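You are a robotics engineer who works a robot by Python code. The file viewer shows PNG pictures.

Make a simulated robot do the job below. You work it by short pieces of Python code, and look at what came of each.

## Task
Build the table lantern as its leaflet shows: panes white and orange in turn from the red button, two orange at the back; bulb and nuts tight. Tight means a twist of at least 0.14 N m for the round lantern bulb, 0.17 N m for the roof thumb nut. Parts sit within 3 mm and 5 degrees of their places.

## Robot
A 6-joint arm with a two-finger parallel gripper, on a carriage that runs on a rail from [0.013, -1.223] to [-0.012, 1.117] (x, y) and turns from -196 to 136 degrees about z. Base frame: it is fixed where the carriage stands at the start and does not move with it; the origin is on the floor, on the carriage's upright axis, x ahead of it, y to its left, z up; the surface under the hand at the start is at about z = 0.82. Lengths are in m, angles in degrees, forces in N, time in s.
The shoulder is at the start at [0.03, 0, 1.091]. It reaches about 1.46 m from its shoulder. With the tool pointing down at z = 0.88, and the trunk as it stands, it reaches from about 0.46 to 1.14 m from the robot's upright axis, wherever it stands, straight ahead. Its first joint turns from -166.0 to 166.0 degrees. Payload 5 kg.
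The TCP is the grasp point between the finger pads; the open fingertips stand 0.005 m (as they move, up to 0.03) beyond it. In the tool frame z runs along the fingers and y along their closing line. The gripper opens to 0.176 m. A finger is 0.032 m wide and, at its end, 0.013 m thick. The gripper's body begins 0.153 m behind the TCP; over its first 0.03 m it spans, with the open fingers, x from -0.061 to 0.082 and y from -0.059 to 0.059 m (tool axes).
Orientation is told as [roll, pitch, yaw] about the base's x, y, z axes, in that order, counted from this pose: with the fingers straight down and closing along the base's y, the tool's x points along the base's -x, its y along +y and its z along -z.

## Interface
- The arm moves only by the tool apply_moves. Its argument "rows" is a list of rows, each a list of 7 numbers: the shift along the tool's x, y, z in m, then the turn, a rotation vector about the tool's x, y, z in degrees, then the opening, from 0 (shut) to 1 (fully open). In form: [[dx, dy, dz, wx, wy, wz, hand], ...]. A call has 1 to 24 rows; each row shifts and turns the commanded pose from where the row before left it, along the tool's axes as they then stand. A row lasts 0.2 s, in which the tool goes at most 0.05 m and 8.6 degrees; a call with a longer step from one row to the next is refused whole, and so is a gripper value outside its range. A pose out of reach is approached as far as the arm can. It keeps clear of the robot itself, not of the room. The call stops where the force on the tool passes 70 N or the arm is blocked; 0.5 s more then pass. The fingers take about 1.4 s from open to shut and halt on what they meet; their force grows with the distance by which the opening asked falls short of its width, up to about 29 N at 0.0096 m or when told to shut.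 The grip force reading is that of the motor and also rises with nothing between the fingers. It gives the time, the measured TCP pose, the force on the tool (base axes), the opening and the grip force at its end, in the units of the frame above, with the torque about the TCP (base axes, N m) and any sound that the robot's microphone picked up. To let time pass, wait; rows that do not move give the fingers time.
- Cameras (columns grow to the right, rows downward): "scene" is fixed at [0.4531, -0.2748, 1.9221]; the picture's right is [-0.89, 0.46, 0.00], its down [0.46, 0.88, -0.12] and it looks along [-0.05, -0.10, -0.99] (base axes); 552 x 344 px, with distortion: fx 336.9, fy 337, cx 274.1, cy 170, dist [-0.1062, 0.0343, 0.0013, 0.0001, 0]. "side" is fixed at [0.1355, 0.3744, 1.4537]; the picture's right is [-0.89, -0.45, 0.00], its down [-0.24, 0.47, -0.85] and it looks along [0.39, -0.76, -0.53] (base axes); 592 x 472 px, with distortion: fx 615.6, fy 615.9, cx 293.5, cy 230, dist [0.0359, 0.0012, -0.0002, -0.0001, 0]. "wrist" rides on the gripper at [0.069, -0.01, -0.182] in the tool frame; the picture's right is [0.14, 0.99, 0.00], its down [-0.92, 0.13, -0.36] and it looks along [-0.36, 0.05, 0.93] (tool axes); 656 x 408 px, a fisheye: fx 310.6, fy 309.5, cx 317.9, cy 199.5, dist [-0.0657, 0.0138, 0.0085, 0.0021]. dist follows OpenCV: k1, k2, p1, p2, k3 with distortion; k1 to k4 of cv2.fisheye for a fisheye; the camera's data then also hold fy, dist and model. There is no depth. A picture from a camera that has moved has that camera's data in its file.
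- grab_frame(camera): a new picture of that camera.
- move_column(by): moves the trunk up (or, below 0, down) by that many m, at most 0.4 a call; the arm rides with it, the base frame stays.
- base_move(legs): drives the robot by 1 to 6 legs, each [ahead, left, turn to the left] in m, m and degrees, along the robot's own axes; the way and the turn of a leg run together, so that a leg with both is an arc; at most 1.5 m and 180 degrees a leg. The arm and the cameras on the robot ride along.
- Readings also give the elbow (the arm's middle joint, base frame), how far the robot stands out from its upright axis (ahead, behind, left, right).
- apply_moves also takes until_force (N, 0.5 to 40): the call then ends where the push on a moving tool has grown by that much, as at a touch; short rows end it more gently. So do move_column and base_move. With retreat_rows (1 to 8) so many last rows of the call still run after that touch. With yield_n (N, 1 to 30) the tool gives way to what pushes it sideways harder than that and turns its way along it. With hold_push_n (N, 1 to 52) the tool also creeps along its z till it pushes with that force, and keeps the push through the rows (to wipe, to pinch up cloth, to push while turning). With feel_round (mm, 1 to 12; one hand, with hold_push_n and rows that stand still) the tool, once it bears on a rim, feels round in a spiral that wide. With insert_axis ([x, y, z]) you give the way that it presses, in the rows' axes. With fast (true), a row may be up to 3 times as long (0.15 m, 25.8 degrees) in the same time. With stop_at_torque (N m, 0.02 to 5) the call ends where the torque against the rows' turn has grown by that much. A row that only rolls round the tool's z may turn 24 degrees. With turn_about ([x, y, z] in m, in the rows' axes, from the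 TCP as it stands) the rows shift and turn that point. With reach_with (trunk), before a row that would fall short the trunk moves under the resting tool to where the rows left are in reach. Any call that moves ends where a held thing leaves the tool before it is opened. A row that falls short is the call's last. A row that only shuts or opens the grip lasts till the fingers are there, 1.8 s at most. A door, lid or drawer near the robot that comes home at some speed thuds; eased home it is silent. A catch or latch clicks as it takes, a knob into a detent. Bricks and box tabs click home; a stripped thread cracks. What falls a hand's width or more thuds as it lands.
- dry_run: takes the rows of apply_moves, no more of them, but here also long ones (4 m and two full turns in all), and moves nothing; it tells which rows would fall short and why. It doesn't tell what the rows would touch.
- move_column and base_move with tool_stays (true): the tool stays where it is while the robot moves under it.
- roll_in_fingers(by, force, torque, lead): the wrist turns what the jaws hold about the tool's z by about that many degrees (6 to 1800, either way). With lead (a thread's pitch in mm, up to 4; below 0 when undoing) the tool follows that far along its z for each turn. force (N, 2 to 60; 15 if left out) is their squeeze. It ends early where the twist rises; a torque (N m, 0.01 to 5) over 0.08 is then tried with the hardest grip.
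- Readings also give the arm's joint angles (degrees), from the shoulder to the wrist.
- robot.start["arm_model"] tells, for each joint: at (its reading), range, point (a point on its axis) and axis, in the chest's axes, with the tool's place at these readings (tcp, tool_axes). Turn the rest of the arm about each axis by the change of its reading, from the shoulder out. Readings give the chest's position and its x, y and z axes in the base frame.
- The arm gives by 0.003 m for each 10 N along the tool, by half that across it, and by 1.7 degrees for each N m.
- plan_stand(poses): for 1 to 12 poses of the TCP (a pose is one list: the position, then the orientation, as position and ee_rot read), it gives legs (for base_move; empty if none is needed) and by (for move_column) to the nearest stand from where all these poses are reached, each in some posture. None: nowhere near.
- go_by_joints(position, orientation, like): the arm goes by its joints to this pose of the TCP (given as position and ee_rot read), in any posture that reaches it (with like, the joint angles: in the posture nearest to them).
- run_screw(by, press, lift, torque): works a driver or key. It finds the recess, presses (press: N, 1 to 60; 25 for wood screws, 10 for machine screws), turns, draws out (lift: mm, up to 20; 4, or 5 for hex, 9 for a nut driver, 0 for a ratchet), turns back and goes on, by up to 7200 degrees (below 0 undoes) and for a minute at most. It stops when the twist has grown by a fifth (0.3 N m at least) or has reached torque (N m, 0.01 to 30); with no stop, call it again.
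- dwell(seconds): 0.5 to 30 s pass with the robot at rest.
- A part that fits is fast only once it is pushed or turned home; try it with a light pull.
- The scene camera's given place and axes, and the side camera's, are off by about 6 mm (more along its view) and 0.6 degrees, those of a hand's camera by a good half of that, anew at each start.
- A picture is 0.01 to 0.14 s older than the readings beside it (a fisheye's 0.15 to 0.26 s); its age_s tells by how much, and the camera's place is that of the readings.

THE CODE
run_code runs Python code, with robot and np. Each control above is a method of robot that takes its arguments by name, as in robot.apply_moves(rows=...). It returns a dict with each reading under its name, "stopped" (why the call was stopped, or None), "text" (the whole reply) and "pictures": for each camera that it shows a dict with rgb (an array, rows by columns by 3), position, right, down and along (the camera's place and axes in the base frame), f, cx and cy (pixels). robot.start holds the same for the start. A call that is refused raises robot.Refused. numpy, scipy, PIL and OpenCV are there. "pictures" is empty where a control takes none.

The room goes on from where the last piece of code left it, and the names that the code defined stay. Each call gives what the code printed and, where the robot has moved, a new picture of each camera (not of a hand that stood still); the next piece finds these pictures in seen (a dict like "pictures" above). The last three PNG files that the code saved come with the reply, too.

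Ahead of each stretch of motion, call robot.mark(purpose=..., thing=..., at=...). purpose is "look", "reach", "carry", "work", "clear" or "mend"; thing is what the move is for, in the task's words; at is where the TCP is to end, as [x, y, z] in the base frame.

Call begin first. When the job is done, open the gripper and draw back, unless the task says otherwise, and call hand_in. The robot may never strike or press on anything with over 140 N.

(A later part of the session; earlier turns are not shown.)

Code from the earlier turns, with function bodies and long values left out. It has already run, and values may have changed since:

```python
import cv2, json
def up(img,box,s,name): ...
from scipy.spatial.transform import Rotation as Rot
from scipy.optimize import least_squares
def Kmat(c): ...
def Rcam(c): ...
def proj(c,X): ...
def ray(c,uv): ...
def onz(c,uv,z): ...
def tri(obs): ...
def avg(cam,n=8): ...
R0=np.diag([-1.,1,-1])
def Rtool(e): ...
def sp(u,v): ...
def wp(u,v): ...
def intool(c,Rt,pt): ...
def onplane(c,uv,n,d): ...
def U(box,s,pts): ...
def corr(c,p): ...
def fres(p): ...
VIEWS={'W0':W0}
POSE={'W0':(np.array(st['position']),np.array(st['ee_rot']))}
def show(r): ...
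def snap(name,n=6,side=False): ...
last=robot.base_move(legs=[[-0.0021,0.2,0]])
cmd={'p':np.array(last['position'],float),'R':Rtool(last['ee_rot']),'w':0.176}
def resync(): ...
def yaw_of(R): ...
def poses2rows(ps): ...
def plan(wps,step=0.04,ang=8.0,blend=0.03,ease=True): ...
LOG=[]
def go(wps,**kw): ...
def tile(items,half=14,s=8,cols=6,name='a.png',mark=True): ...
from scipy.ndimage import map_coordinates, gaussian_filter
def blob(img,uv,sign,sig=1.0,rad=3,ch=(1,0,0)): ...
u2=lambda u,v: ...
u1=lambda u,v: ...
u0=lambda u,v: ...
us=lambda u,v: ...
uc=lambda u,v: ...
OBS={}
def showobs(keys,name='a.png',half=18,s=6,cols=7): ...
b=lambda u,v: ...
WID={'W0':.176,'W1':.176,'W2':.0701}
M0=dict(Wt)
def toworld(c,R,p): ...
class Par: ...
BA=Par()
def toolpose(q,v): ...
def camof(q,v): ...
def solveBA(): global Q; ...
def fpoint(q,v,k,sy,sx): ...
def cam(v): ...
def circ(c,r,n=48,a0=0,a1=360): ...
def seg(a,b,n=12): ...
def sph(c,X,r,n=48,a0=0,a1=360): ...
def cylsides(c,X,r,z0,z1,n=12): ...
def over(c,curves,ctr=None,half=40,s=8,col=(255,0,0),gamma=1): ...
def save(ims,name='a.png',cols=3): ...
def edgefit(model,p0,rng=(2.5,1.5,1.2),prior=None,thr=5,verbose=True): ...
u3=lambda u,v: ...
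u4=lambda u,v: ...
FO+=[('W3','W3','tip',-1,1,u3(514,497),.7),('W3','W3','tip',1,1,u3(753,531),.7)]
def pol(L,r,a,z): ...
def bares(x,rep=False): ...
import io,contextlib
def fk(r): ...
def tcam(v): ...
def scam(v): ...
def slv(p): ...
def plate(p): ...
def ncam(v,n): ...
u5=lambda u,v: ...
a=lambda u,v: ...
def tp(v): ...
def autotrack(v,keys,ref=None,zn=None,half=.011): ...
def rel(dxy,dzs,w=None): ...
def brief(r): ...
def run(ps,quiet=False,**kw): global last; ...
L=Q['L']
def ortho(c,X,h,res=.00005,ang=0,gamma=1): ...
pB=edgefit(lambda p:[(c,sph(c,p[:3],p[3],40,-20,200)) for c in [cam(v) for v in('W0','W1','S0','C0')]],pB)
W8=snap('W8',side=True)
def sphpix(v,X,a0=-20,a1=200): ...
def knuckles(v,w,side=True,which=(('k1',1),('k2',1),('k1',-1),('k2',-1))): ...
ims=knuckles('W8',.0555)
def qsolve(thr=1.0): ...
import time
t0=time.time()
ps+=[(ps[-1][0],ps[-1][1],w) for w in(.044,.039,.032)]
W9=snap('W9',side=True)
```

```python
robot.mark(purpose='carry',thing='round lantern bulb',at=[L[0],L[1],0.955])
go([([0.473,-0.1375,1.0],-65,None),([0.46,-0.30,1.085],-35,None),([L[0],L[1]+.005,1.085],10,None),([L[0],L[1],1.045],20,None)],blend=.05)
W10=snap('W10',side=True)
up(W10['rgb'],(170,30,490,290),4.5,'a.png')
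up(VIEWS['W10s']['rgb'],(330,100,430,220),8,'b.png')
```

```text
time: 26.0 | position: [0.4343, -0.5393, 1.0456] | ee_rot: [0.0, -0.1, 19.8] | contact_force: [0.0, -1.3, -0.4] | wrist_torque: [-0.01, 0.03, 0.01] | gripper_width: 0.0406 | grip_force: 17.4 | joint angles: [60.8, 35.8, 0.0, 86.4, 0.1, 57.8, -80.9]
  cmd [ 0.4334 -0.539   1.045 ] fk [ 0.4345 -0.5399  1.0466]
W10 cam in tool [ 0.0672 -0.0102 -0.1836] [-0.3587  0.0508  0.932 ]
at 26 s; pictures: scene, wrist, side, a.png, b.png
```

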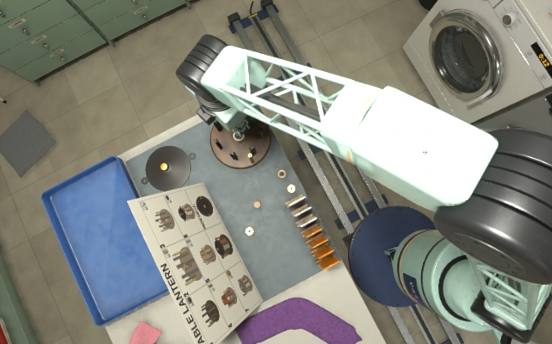

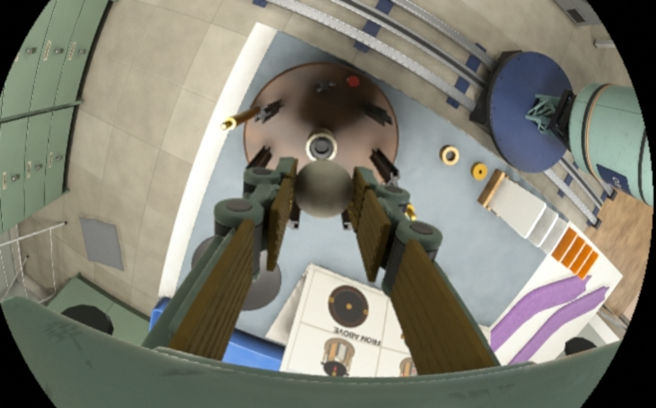

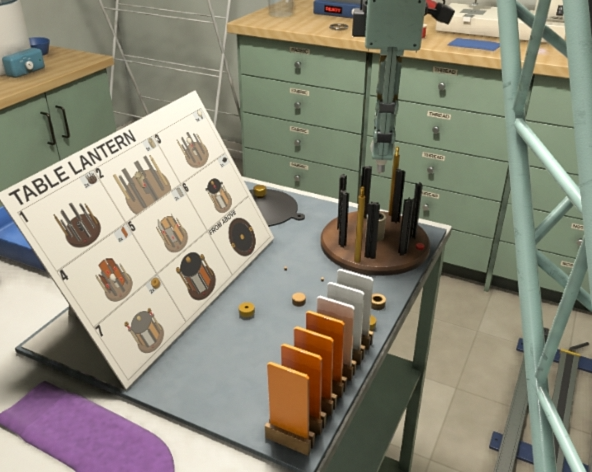

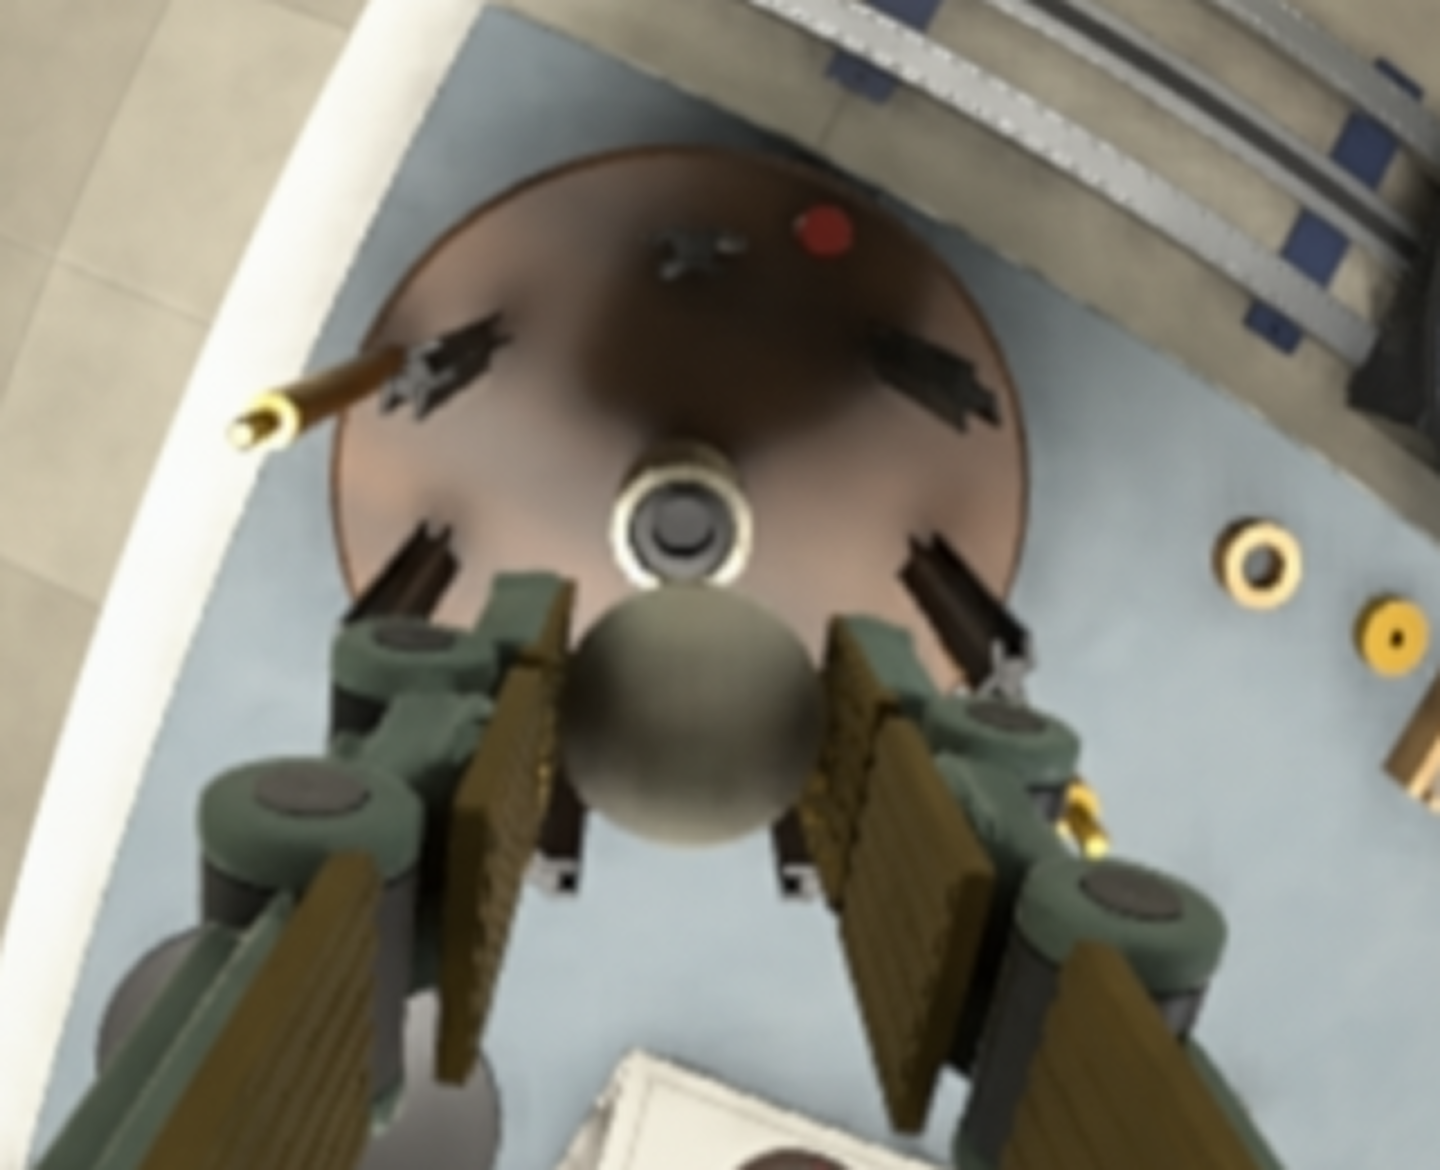

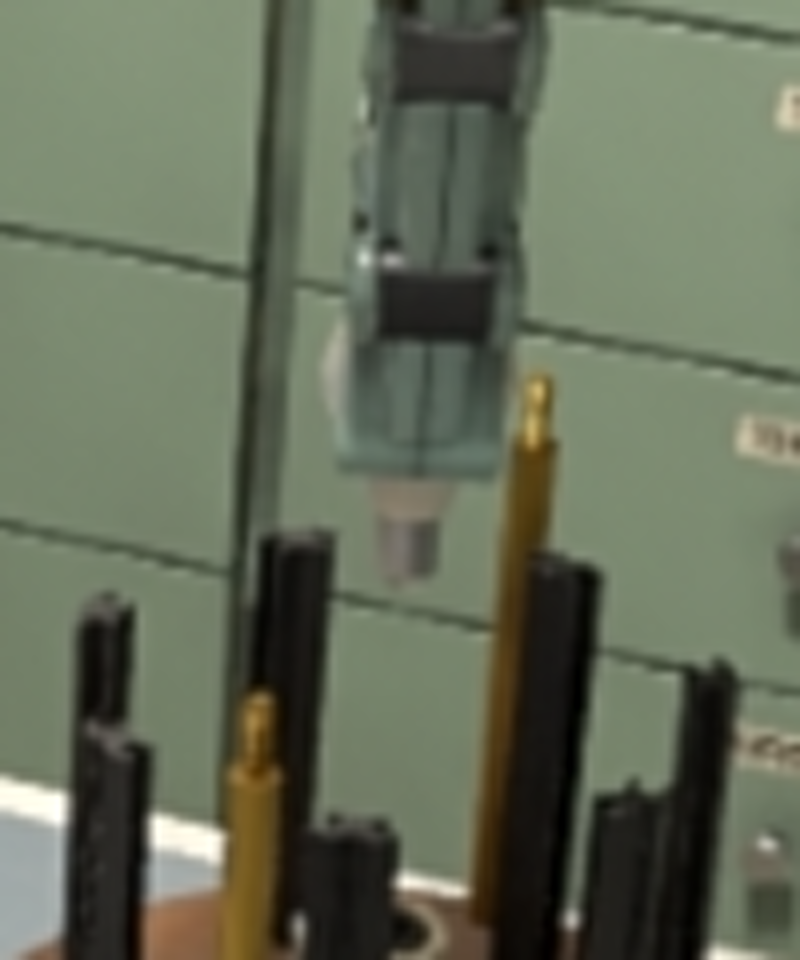

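```python
OBS['rodSt']['W10']=blob(W10['rgb'],u4(240,434),1,1.6,ch=(0,0,1));OBS['rodNt']['W10']=blob(W10['rgb'],u4(1096,848),1,1.4,1.5,ch=(0,1,0))
OBS['button']['W10']=blob(W10['rgb'],u4(826,230),1,3.5,ch=(1,-1,0));OBS['nutB']['W10']=blob(W10['rgb'],u4(1396,637),-1,1.2);OBS['ring']['W10']=u4(1264,566)
OBS['nutA']['W9']=blob(W9['rgb'],(324,309),-1,1.6)
OBS['disc']['W8']=U((100,0),4.5,[(702,1326)])[0];OBS['disc']['W9']=blob(W9['rgb'],(247,323),1,5)
for k in('crumb1','crumb2'):OBS[k]['W8']=blob(W8['rgb'],proj(cam('W8'),Q[k])[0],1,1.2,2)
ims=knuckles('W9',.0406);ims+=knuckles('W10',.0406,side=False)
a=lambda u,v:U((330,100),8,[(u,v)])[0]
tile(ims+[(k+v,VIEWS[v]['rgb'],OBS[k][v]) for v in('W8','W9','W10') for k in OBS if v in OBS[k]],18,6,7)
t0=time.time();qsolve();print(time.time()-t0);tp('W9');tp('W10');L=Q['L']
def bm(p):
    o=[(tcam('W9'),sph(tcam('W9'),p[:3],p[3],20,40,140)),(tcam('W9'),sph(tcam('W9'),p[:3],p[3],20,220,320))]
    c=scam('W9');o+=[(c,sph(c,p[:3],p[3],20,225,315))]+[(c,k) for k in cylsides(c,p[4:6],p[6],.058,.065,8)]+[(c,k) for k in cylsides(c,p[4:6],p[7],.051,.054,6)]
    c=scam('W10');o+=[(c,k) for k in cylsides(c,p[4:6],p[6],.058,.066,10)]+[(c,circ([p[4],p[5],p[8]],p[6],8,50,130))]
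    return o
pb=edgefit(bm,[0,0,.019,.0202,0,-.001,.0063,.008,.069],rng=(2,1.5,1),thr=2)
m=bm(pb);save([over(m[0][0],[k for c,k in m[:2]],half=35),over(m[2][0],[k for c,k in m[2:7]]+[seg([0,0,-.02],[0,0,.075])],half=35),over(m[7][0],[k for c,k in m[7:]]+[seg([0,0,-.02],[0,0,.075]),seg([0,.034,-.0],[0,.034,.03])],half=35)],'b.png')
c=cam('W10');ps_=edgefit(lambda p:[(cam(v),circ(p[:3],r,40,*a)) for v,a in(('W10',(50,350)),('W7',(0,360))) for r in p[3:4]],[*L[:2],.888,.0075],rng=(2,1.2),thr=2)
save([over(cam(v),[circ(ps_[:3],ps_[3]),circ(ps_[:3]-[0,0,.012],ps_[3])],half=25,s=10,gamma=.6) for v in('W10','W7','W3')],'c.png')
```

```text
cost 154.7328641238458 566 194
L [ 0.4336 -0.539   0.0095  0.0695  0.9549  0.0878  0.9749  0.9904] mount [ 0.0675 -0.0133 -0.1791]
13.71666693687439
W9 [ 0.4748 -0.1383  0.896 ] [ -0.2    0.24 -70.  ]
W10 [ 0.4338 -0.5393  1.0456] [ 0.17 -0.12 19.6 ]
fit [-0.0018  0.0001  0.0239  0.021   0.0004 -0.0004  0.0066  0.0075  0.0734] sd [0.14 0.1  0.35 0.06 0.16 0.1  0.09 0.15 0.28] rms 0.22
fit [ 0.4332 -0.5392  0.8913  0.0077] sd [0.09 0.08 0.3  0.05] rms 0.18
at 26 s; pictures: a.png, b.png, c.png
```

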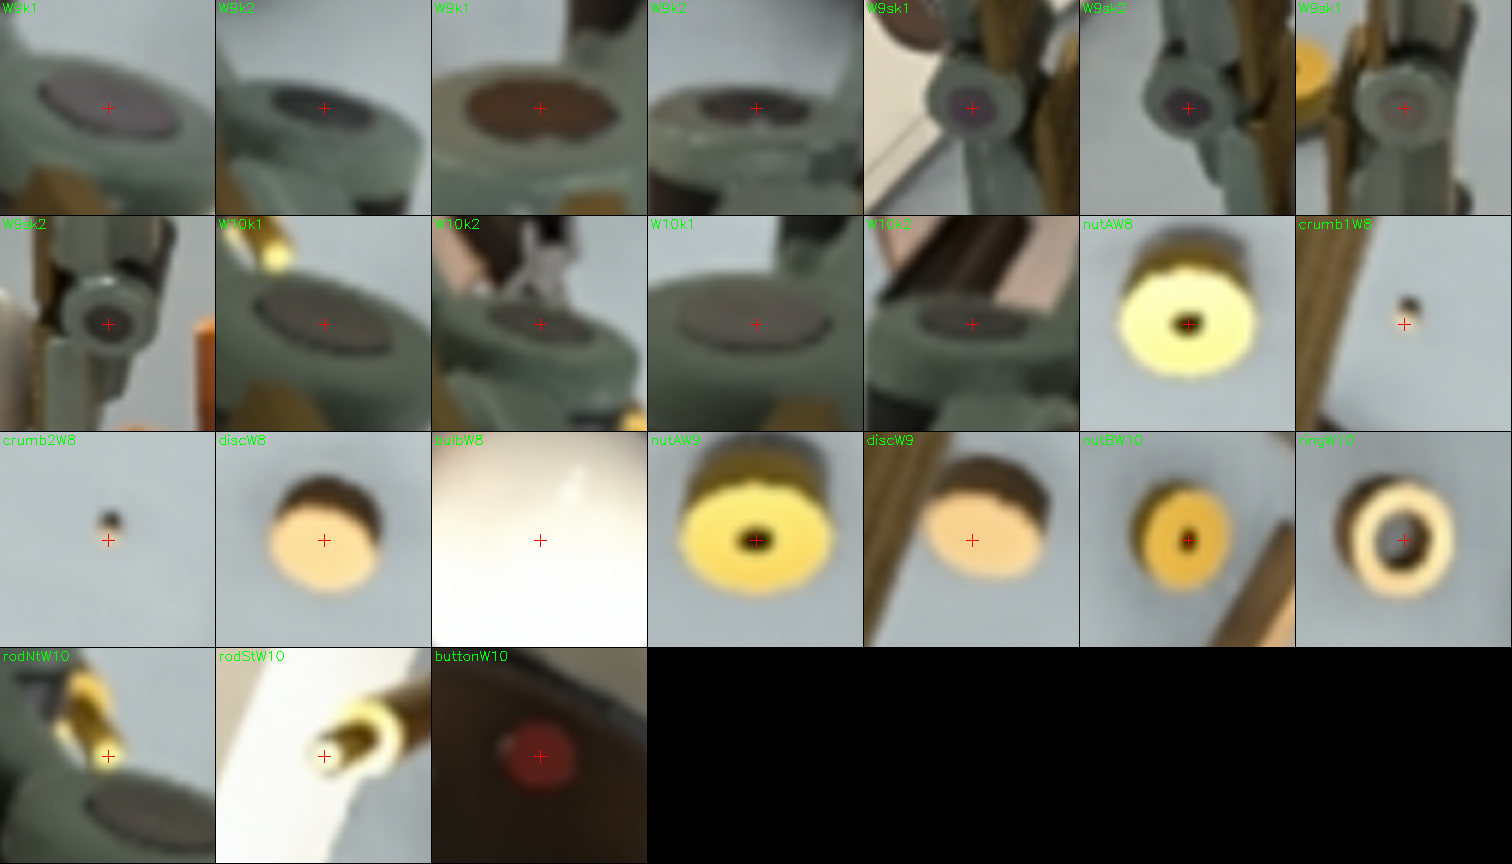

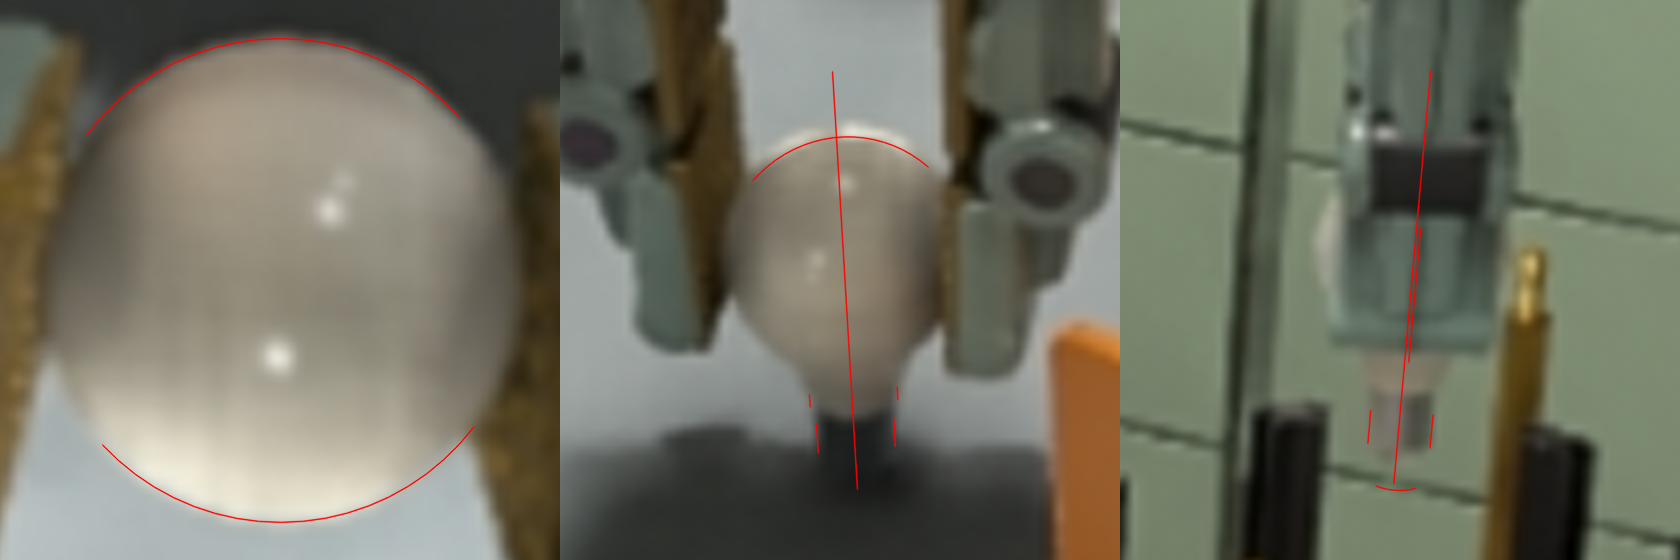

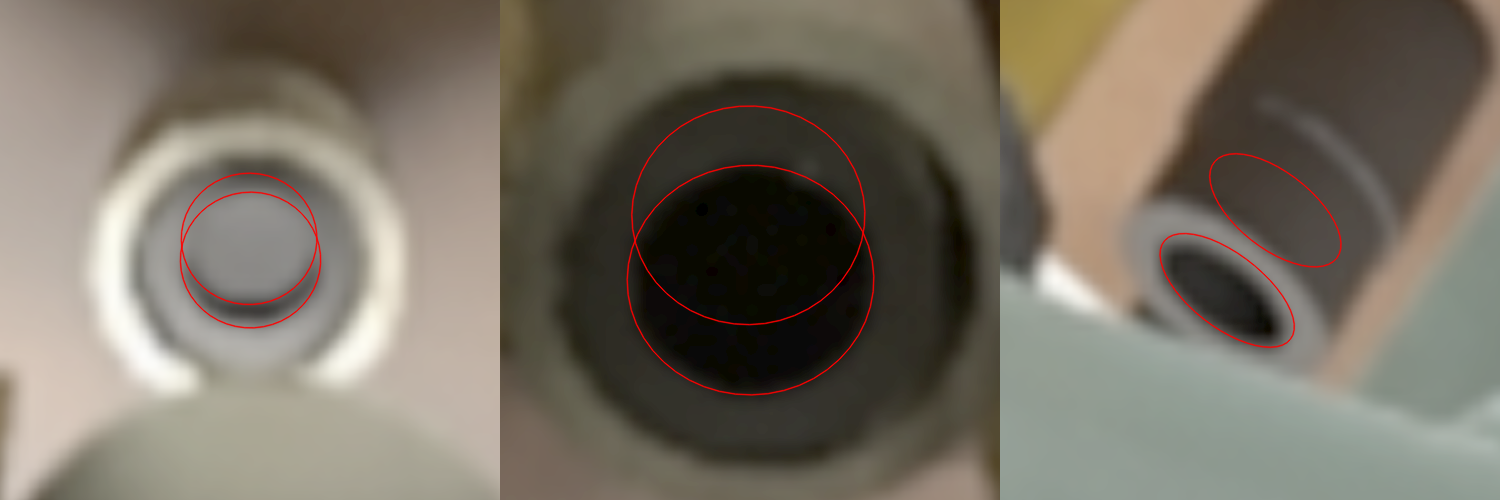

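```python
go([([0.4332,-0.5388,0.964],20,None)],step=.025)
W11=snap('W11',side=True)
def Rz(a):return Rot.from_euler('z',a,degrees=True).as_matrix()
# g: cx,cy,psi,apothem,ztop,u0,u1,n0,n1,ucore,rodR,zsh,ztip,rrod,rstud,zplate
G=np.array([L[0],L[1],L[2],.0639,.955,.022,.029,.0025,.0041,.0264,L[5],L[6],L[7],.005,.003,.8465])
def slot(g,j):
    a=np.degrees(g[2])+180+j*360/7;n=np.array([np.cos(np.radians(a)),np.sin(np.radians(a)),0]);u=np.array([-n[1],n[0],0]);return np.array([g[0],g[1],0])+g[3]*n,u,n,a
Z=np.array([0,0,1.])
PLACED=[];BULB=[None];HELD={}
def boxes(g,v,R=None,p=None):
    B=[]
    for j in range(7):
        o,u,n,a=slot(g,j);M=np.c_[u,n,Z];zc=(g[4]+g[15])/2;hz=(g[4]-g[15])/2
        for su in(1,-1):
            for sn in(1,-1):B.append((o+su*u*(g[5]+g[6])/2+sn*n*(g[7]+g[8])/2+Z*zc,M,np.array([(g[6]-g[5])/2,(g[8]-g[7])/2,hz])-2e-4))
            B.append((o+su*u*(g[9]+.002)+Z*zc,M,np.array([.002,g[7]+3e-4,hz])-2e-4))
        if j in STATE.get(v,([],None))[0]:B.append((o+Z*(g[15]+PH/2),M,np.array([.0265,.0028,PH/2+.001])))
    for s in(90,-90):
        B.append((pol(g,g[10],s,(g[11]+g[15])/2),np.eye(3),np.array([.0034,.0034,(g[11]-g[15])/2-3e-4])));B.append((pol(g,g[10],s,(g[11]+g[12])/2),np.eye(3),np.array([.002,.002,.0075])))
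    if STATE.get(v,([],None))[1]:B.append((np.array([g[0],g[1],STATE[v][1]]),np.eye(3),np.array([.02,.02,.02])))
    if R is not None:
        w=WID.get(v,.04)
        for s in(1,-1):
            B.append((p+R@[0,s*(w/2+.0075),.008],R,np.array([.018,.009,.023])));B.append((p+R@[0,s*(w/2+.016),-.045],R,np.array([.02,.017,.045])));B.append((p+R@[0,s*(w/2+.06)/1.6,-.125],R,np.array([.02,.028,.04])))
        for o,h in HELD.get(v,[]):B.append((p+R@o,R,np.array(h)))
    return B
STATE={};PH=.125
def visible(c,X,B):
    ok=np.ones(len(X),bool)
    for o,M,h in B:
        a=(c['position']-o)@M;d=(X-c['position'])@M;d=np.where(abs(d)<1e-12,1e-12,d);t1=(-h-a)/d;t2=(h-a)/d
        lo=np.minimum(t1,t2).max(1);hi=np.maximum(t1,t2).min(1);ok&=~((lo<hi)&(lo<1)&(hi>0))
    uv=proj(c,X);Hh,Ww=c['rgb'].shape[:2];ok&=(uv[:,0]>4)&(uv[:,1]>4)&(uv[:,0]<Ww-5)&(uv[:,1]<Hh-5)
    if c['model']=='fisheye':ok&=(uv[:,1]<368-((uv[:,0]-390)/390)**2*80)&(np.hypot(uv[:,0]-318,uv[:,1]-200)<310)
    return ok
CIRC={}
def lmodel(g,cp):
    """points and tangents"""
    X=[];T=[]
    def S(a,b,n,m=.12):t=np.linspace(m,1-m,n)[:,None];X.append(a+t*(b-a));T.append(np.tile((b-a)/np.linalg.norm(b-a),(n,1)))
    def Cc(o,r,n):t=np.arange(n)*2*np.pi/n;X.append(o+r*np.c_[np.cos(t),np.sin(t),0*t]);T.append(np.c_[-np.sin(t),np.cos(t),0*t])
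    sl=[slot(g,j) for j in range(7)]
    for j in range(7):
        cor=[]
        for (o,u,n,a),su in((sl[j],1),(sl[(j+1)%7],-1)):
            P_=lambda uu,nn:o+su*u*uu+n*nn+Z*g[4]
            for sn in(1,-1):
                S(P_(g[5],sn*g[8]),P_(g[6],sn*g[8]),4);S(P_(g[5],sn*g[7]),P_(g[9],sn*g[7]),2,.25);S(P_(g[5],sn*g[7]),P_(g[5],sn*g[8]),1,.5)
                cor+=[P_(g[5],sn*g[8]),P_(g[5],sn*g[7]),P_(g[6],sn*g[8])]
            S(P_(g[9],-g[7]),P_(g[9],g[7]),2,.3)
        cor=np.array(cor);d=cor[:,:2]-cp[:2];m=d.mean(0);an=np.arctan2(m[0]*d[:,1]-m[1]*d[:,0],d@m)
        for i in(an.argmin(),an.argmax()):S(cor[i],np.r_[cor[i,:2],g[15]],12,.04)
    for s in(90,-90):
        o=pol(g,g[10],s,g[11]);Cc(o,g[13],20)
        for r,z0,z1,n in((g[13],g[15],g[11],14),(g[14],g[11]+.003,g[12]-.002,5)):
            for k in cylsides({'position':cp},o,r,z0,z1,2):S(k[0],k[1],n,.05)
    for k,(o,r) in CIRC.items():Cc(o,r,24)
    return np.vstack(X),np.vstack(T)
_sp={}
from scipy.ndimage import spline_filter
def measure(c,X,T,R_,thr=6):
    uv=proj(c,X);t=proj(c,X+T*1e-4)-uv;ln=np.linalg.norm(t,axis=1,keepdims=True);t/=ln;n=np.c_[-t[:,1],t[:,0]]
    ds=np.arange(-R_-.5,R_+.51,.1);P_=uv[:,None]+ds[None,:,None]*n[:,None];key=id(c['rgb'])
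    if key not in _sp:_sp[key]=(c['rgb'],[spline_filter(c['rgb'][...,j].astype(float)) for j in range(3)])
    I=np.stack([map_coordinates(f,[P_[...,1],P_[...,0]],order=3,mode='mirror',prefilter=False) for f in _sp[key][1]],-1)
    Gd=np.linalg.norm(I[:,10:]-I[:,:-10],axis=2)/1.73;i=Gd.argmax(1);g=Gd.max(1)
    return uv+ds[i+5][:,None]*n,n,((i>0)&(i<Gd.shape[1]-1)&(g>thr))*np.minimum(1,np.sqrt(g/30))
def ntool(v,n):p,e=POSE[v];return Rot.from_rotvec(n[3:]).as_matrix()@Rtool(e),p+n[:3]
for v in('W3','W4','W5','W6','W7'):HELD[v]=[([0,0,.025],[.019,.019,.023])]
for v in('W9','W10','W11'):HELD[v]=[([0,0,.019],[.021,.021,.012])]
WID['W11']=.0406;Q['nW11']=np.zeros(6)
for k,r,vs in(('nutA',.0123,('W0','W1','W2','W3','W8','W9','S0')),('nutB',.0123,('W0','W2','W3','W10')),('disc',.0105,('W0','W1','W2','W4','W8','S0')),('ring',.0125,('W2','W3','W10')),('button',.007,('W4','W10','S0'))):
    cs_=[cam(v) for v in vs];p_=edgefit(lambda p:[(c,circ(p[:3],p[3])) for c in cs_],[*Q[k],r],rng=(1.5,1.2,1));CIRC[k]=(p_[:3],p_[3])
def jointfit(vs,g0,rngs=(1.5,1.2,1.0)):
    x=np.r_[g0,np.concatenate([Q['n'+v] for v in vs])];x0=x.copy();ng=len(g0)
    for R_ in rngs:
        D=[]
        for i,v in enumerate(vs):
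            n=x[ng+6*i:ng+6*i+6];c=ncam(v,n);X,T=lmodel(x[:ng],c['position']);ok=visible(c,X,boxes(x[:ng],v,*ntool(v,n)));e,nn,w=measure(c,X,T,R_);D.append((e,nn,w*ok,c['position']))
        cache={}
        def res(x):
            o=[(x[:ng]-x0[:ng])/np.r_[.001,.001,.01,[.001]*(ng-4),1e-5]]
            for i,v in enumerate(vs):
                n=x[ng+6*i:ng+6*i+6];key=(i,x[:ng].tobytes(),n.tobytes())
                if key not in cache:
                    e,nn,w,cp=D[i];k2=(i,x[:ng].tobytes())
                    if k2 not in cache:cache[k2]=lmodel(x[:ng],cp)[0]
                    sc=1 if v!='W11' else 3
                    cache[key]=np.r_[(w*((proj(ncam(v,n),cache[k2])-e)*nn).sum(1)/.5)[w>0],(n-x0[ng+6*i:ng+6*i+6])/np.r_[[.0003]*3,[.001]*3]/sc]
                o.append(cache[key])
            return np.concatenate(o)
        s=least_squares(res,x,x_scale=.001,loss='soft_l1',max_nfev=8);x=s.x
    print('rms',.5*np.sqrt(np.mean(s.fun**2)),len(s.fun));print(x[:ng])
    for i,v in enumerate(vs):print(v,np.round((x-x0)[ng+6*i:ng+6*i+6]*1000,2))
    return x[:ng],{v:x[ng+6*i:ng+6*i+6] for i,v in enumerate(vs)}
t0=time.time();G1,N1=jointfit(['W0','W1','W2','W4','W5','W6','W7','W10','W11'],G);print(time.time()-t0)
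def drawl(v,n,g,ctr=None,half=(140,120),s=5,extra=[],gamma=.7):
    c=ncam(v,n);X,T=lmodel(g,c['position']);ok=visible(c,X,boxes(g,v,*ntool(v,n)))
    if ctr is None:ctr=proj(c,[g[0],g[1],.93])[0]
    return over(c,[np.array([x-t*.0006,x+t*.0006]) for x,t in zip(X[ok],T[ok])]+list(extra),ctr=ctr,half=half,s=s,gamma=gamma)
save(drawl('W11',N1['W11'],G1));print(ntool('W11',N1['W11']))
```

```text
time: 27.4 | position: [0.4357, -0.5393, 0.9632] | ee_rot: [0.0, 0.0, 19.8] | contact_force: [1.5, -0.1, 0.0] | wrist_torque: [0.0, 0.03, 0.01] | gripper_width: 0.0406 | grip_force: 17.2 | joint angles: [60.7, 39.6, 0.0, 90.0, 0.0, 50.4, -80.7]
  cmd [ 0.4332 -0.5388  0.964 ] fk [ 0.436  -0.5406  0.9654]
W11 cam in tool [ 0.067  -0.0103 -0.1832] [-0.3604  0.0503  0.9314]
fit [ 0.5407 -0.2592  0.8429  0.0125] sd [0.04 0.04 0.08 0.03] rms 0.27
fit [ 0.3604 -0.3185  0.8428  0.0123] sd [0.07 0.05 0.12 0.03] rms 0.22
fit [ 0.4811 -0.3233  0.8401  0.0106] sd [0.05 0.06 0.09 0.04] rms 0.29
fit [ 0.3661 -0.3747  0.8422  0.0132] sd [0.07 0.05 0.11 0.04] rms 0.19
fit [ 0.3493 -0.54    0.8529  0.0069] sd [0.07 0.09 0.15 0.06] rms 0.23
rms 0.3091691158568421 2248
[ 0.4336 -0.5391  0.0114  0.0641  0.9548  0.0224  0.0234  0.0025  0.0043  0.0265  0.0881  0.9727  0.9904  0.0054  0.0029  0.8465]
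W0 [-0.11 -0.01  0.03  0.26 -0.61 -0.04]
W1 [-0.03 -0.1   0.16 -0.58 -0.2  -0.47]
W2 [-0.07 -0.05 -0.06 -0.16  0.13 -0.  ]
W4 [-0.03  0.08  0.26  0.4  -0.39 -0.28]
W5 [-0.01  0.2  -0.13  0.55  0.06  0.24]
W6 [ 0.06  0.17 -0.04  0.23 -0.39  2.08]
W7 [ 0.22  0.04 -0.17 -0.23  0.02  2.62]
W10 [-0.21 -0.38  1.27 -0.11 -0.53 -0.2 ]
W11 [-0.51 -0.64  1.63  4.67 -0.2   0.45]
10.806809186935425
(array([[-0.9407, -0.3392,  0.0002],
       [-0.3392,  0.9407,  0.0047],
       [-0.0018,  0.0043, -1.    ]]), array([ 0.4352, -0.5399,  0.9648]))
at 27 s; pictures: scene, wrist, side, a.png
```

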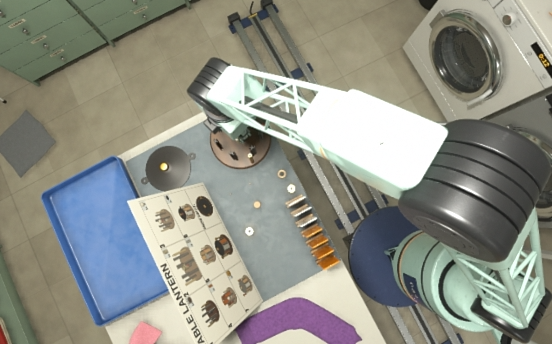

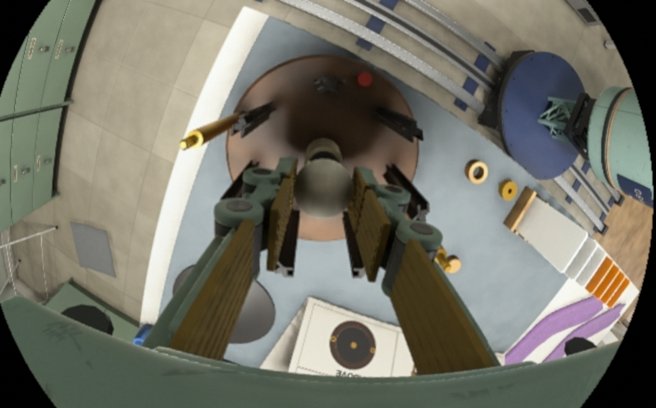

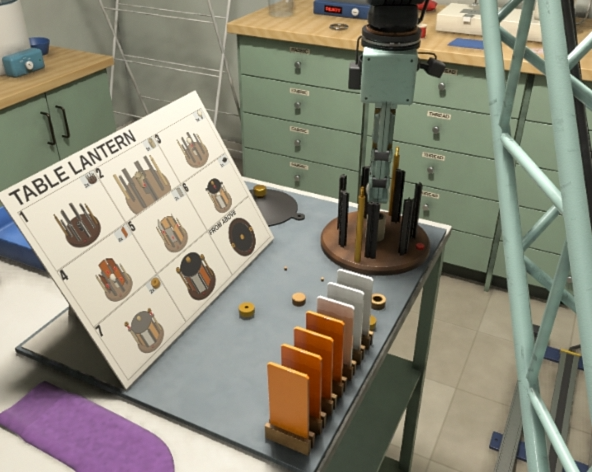

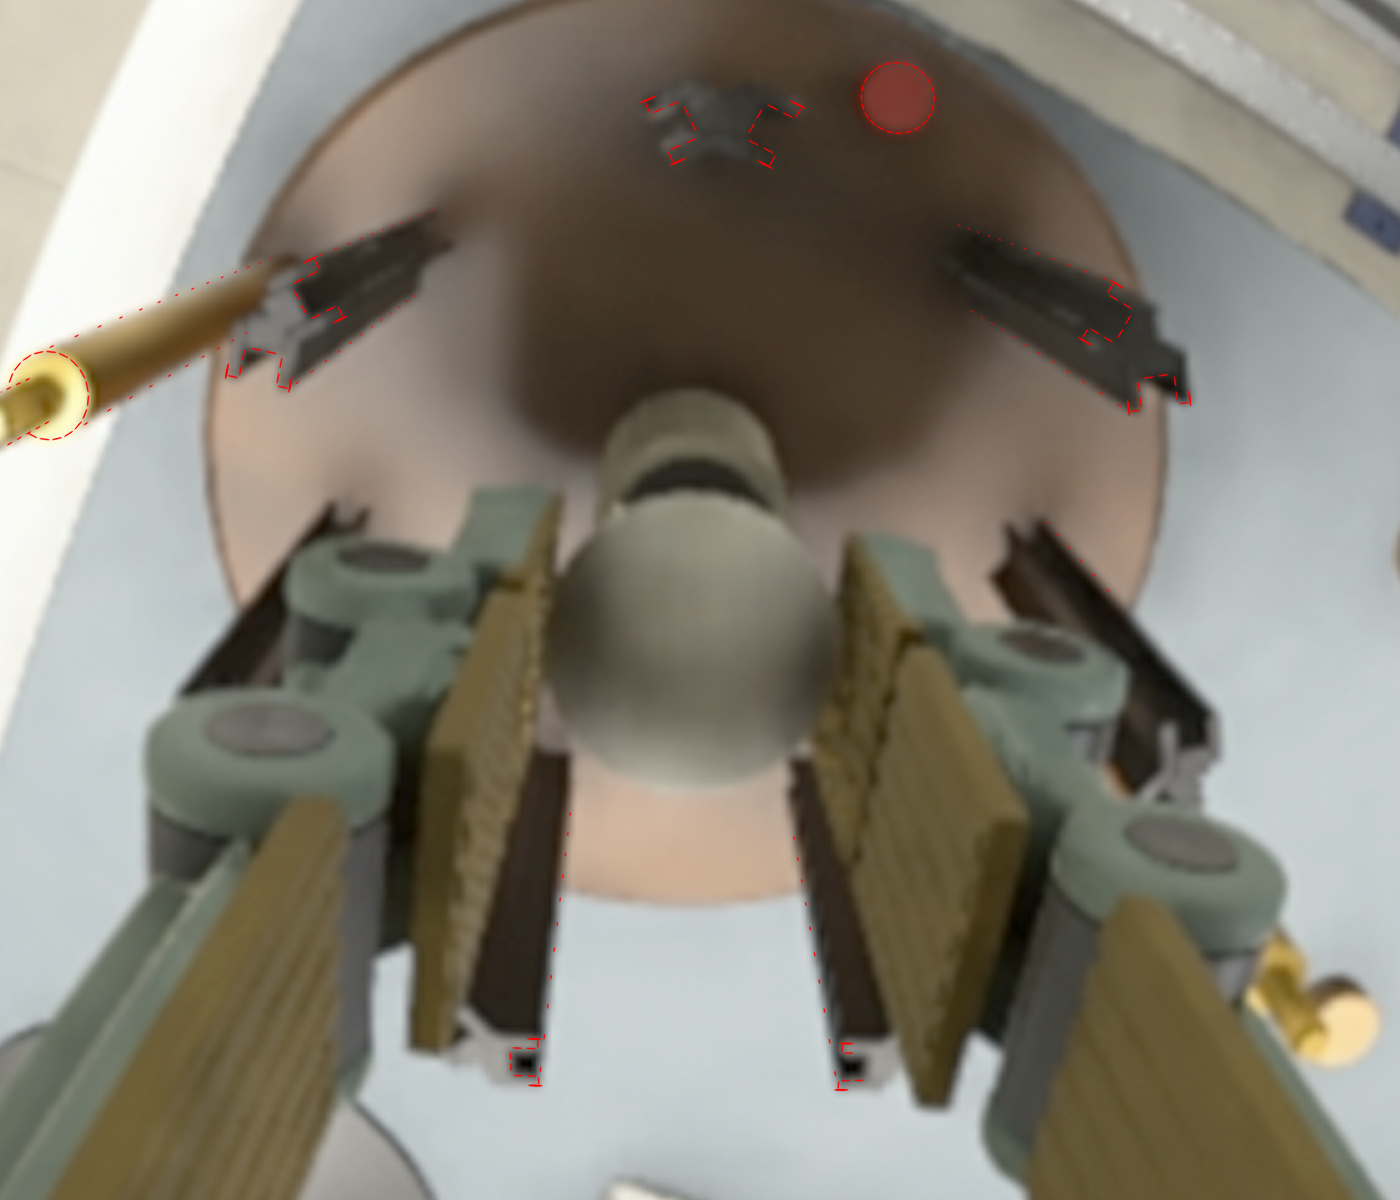

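```python
cmd['p']=cmd['p']+[.0013,-.0004,0]
def run(ps,quiet=False,**kw):
    global last
    for i in range(0,len(ps),24):
        part=ps[i:i+24]
        last=robot.apply_moves(rows=poses2rows(part),**kw)
        cmd['p'],cmd['R'],cmd['w']=part[-1];cmd['p']=cmd['p'].copy()
        LOG.append((cmd['p'].copy(),cmd['R'].copy(),{k:v for k,v in last.items() if k!='pictures'}))
        if 'feel_round' in kw or 'yield_n' in kw: cmd['p']=np.array(last['position'],float);break
        if last['stopped'] or 'hold_push_n' in kw: cmd['p'][2]=last['position'][2];break
    brief(last);print('  cmd',cmd['p'],'fk',fk(last)[0]+[-.0004,-.0008,.0012])
    return last
r=run(rel([-.0014,.0008],[.001,.003,.003,.002,.002,.002,.002,.002,.002,.002,.002]),until_force=4)
W12=snap('W12',side=True)
up(VIEWS['W12s']['rgb'],(340,170,420,260),10,'b.png')
```

```text
time: 29.2 | position: [0.4332, -0.538, 0.9523] | ee_rot: [-0.1, 0.1, 19.6] | contact_force: [-1.0, -4.0, -0.1] | wrist_torque: [0.0, 0.04, 0.01] | gripper_width: 0.0406 | grip_force: 17.1 | joint angles: [60.7, 40.1, 0.0, 90.8, -0.1, 49.2, -80.7] | stopped in row 7: the force on the tool changed by as much as was asked; the commanded pose now lies on the row's line, as far along as the tool got
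  cmd [ 0.4331 -0.5384  0.9523] fk [ 0.4343 -0.5383  0.9523]
W12 cam in tool [ 0.0687 -0.0095 -0.1826] [-0.3589  0.0523  0.932 ]
at 29 s; pictures: scene, wrist, side, b.png
```

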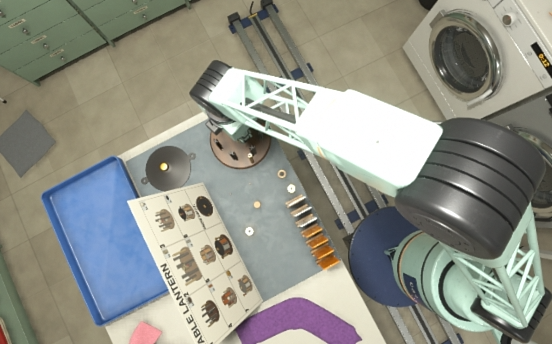

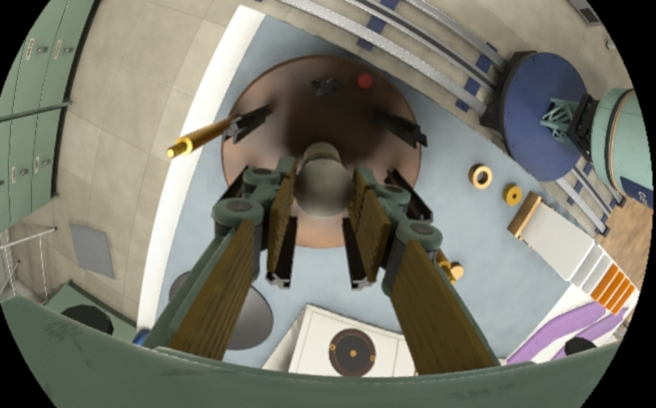

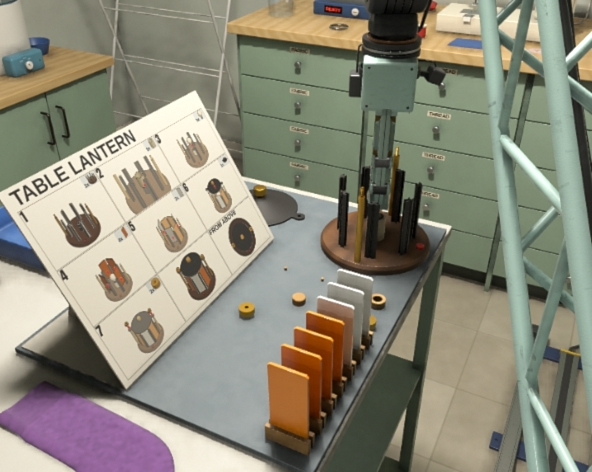

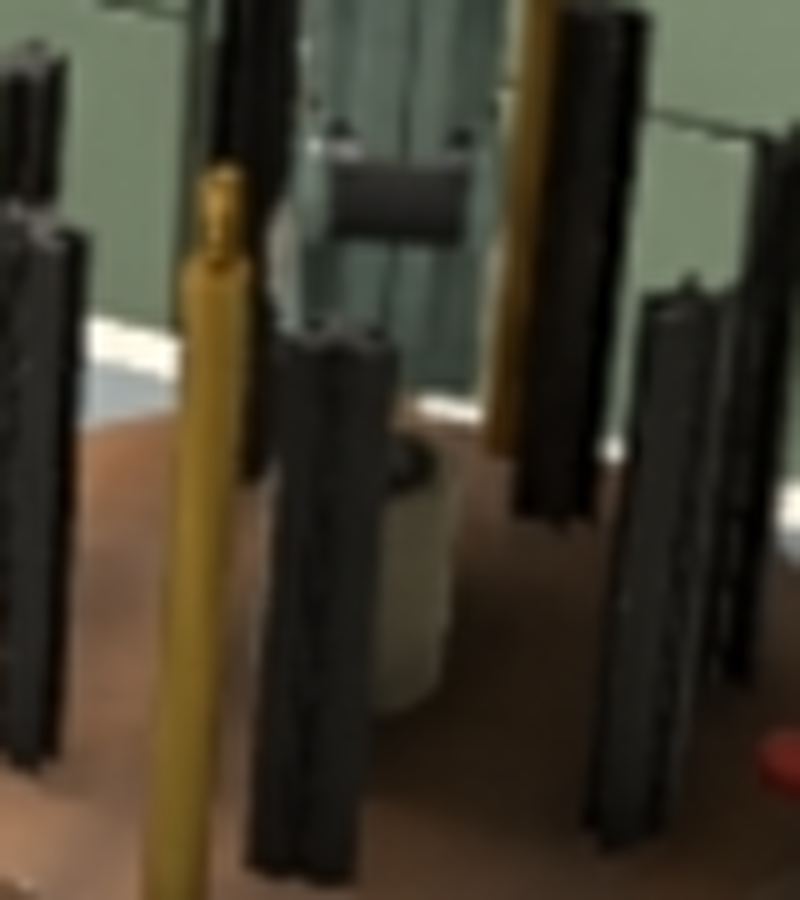

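```python
G=G1.copy();G[6]=.029
for v,n in N1.items():Q['n'+v]=n
def localize(v,w=None,held=None,verbose=True,g=None):
    g=G if g is None else g
    WID[v]=last['gripper_width'] if w is None else w
    if held is not None:HELD[v]=held
    STATE.setdefault(v,(list(PLACED),BULB[0]))
    n0=np.array([0,-.0005,.0005,0,0,0]);n=n0.copy()
    for R_ in(3,2,1.3,1,1):
        c=ncam(v,n);X,T=lmodel(g,c['position']);ok=visible(c,X,boxes(g,v,*ntool(v,n)));X=X[ok];T=T[ok];e,nn,ww=measure(c,X,T,R_)
        s=least_squares(lambda n:np.r_[(ww*((proj(ncam(v,n),X)-e)*nn).sum(1)/.5)[ww>0],(n-n0)/np.r_[[.001]*3,[.002]*3]],n,x_scale=.001,loss='soft_l1');n=s.x
    Q['n'+v]=n;R,p=ntool(v,n)
    if verbose:print(v,'seen pose',p,np.round(Rot.from_matrix(R@R0).as_euler('xyz',degrees=True),2),'n',(ww>0).sum(),'/',len(ww),'rms',round(.5*np.sqrt(np.mean(s.fun**2)),2),'sd',np.round(np.sqrt(np.diag(np.linalg.inv(s.jac.T@s.jac)))[:3]*1000,2))
    return R,p
R,p=localize('W12',held=HELD['W11'])
robot.mark(purpose='work',thing='round lantern bulb',at=[.4335,-.539,.945])
def rollrows(deg,n,d=(0,0,0),w=None):
    return [(cmd['p']+np.array(d)*(i+1)/n,cmd['R']@Rz(deg*(i+1)/n),cmd['w'] if w is None else w) for i in range(n)]
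ps=[(cmd['p']+[-.0001,-.0008,-.0005],cmd['R']@Rz(8),cmd['w'])]
ps+=[(ps[0][0],ps[0][1]@Rz(20*(i+1)),cmd['w']) for i in range(9)]
r=run(ps,hold_push_n=3,stop_at_torque=0.12)
snap('W13',side=True);localize('W13',held=HELD['W11'])
up(VIEWS['W13s']['rgb'],(340,170,420,260),10,'b.png')
```

```text
W12 seen pose [ 0.4331 -0.539   0.9517] [ 0.12  0.01 19.79] n 276 / 347 rms 0.28 sd [0.06 0.05 0.15]
time: 32.9 | position: [0.4342, -0.5381, 0.9516] | ee_rot: [0.1, -0.1, -168.0] | contact_force: [0.7, -0.9, 3.0] | wrist_torque: [0.02, 0.02, 0.02] | gripper_width: 0.0406 | grip_force: 17.4 | joint angles: [60.7, 40.1, 0.0, 90.9, -0.2, 48.9, 107.2]
  cmd [ 0.433  -0.5392  0.9516] fk [ 0.4343 -0.5389  0.9517]
W13 cam in tool [ 0.0696 -0.0094 -0.1823] [-0.3596  0.0491  0.9318]
W13 seen pose [ 0.4343 -0.5392  0.9502] [   0.     -0.3  -166.43] n 349 / 386 rms 0.47 sd [0.04 0.04 0.12]
at 33 s; pictures: scene, wrist, side, b.png
```

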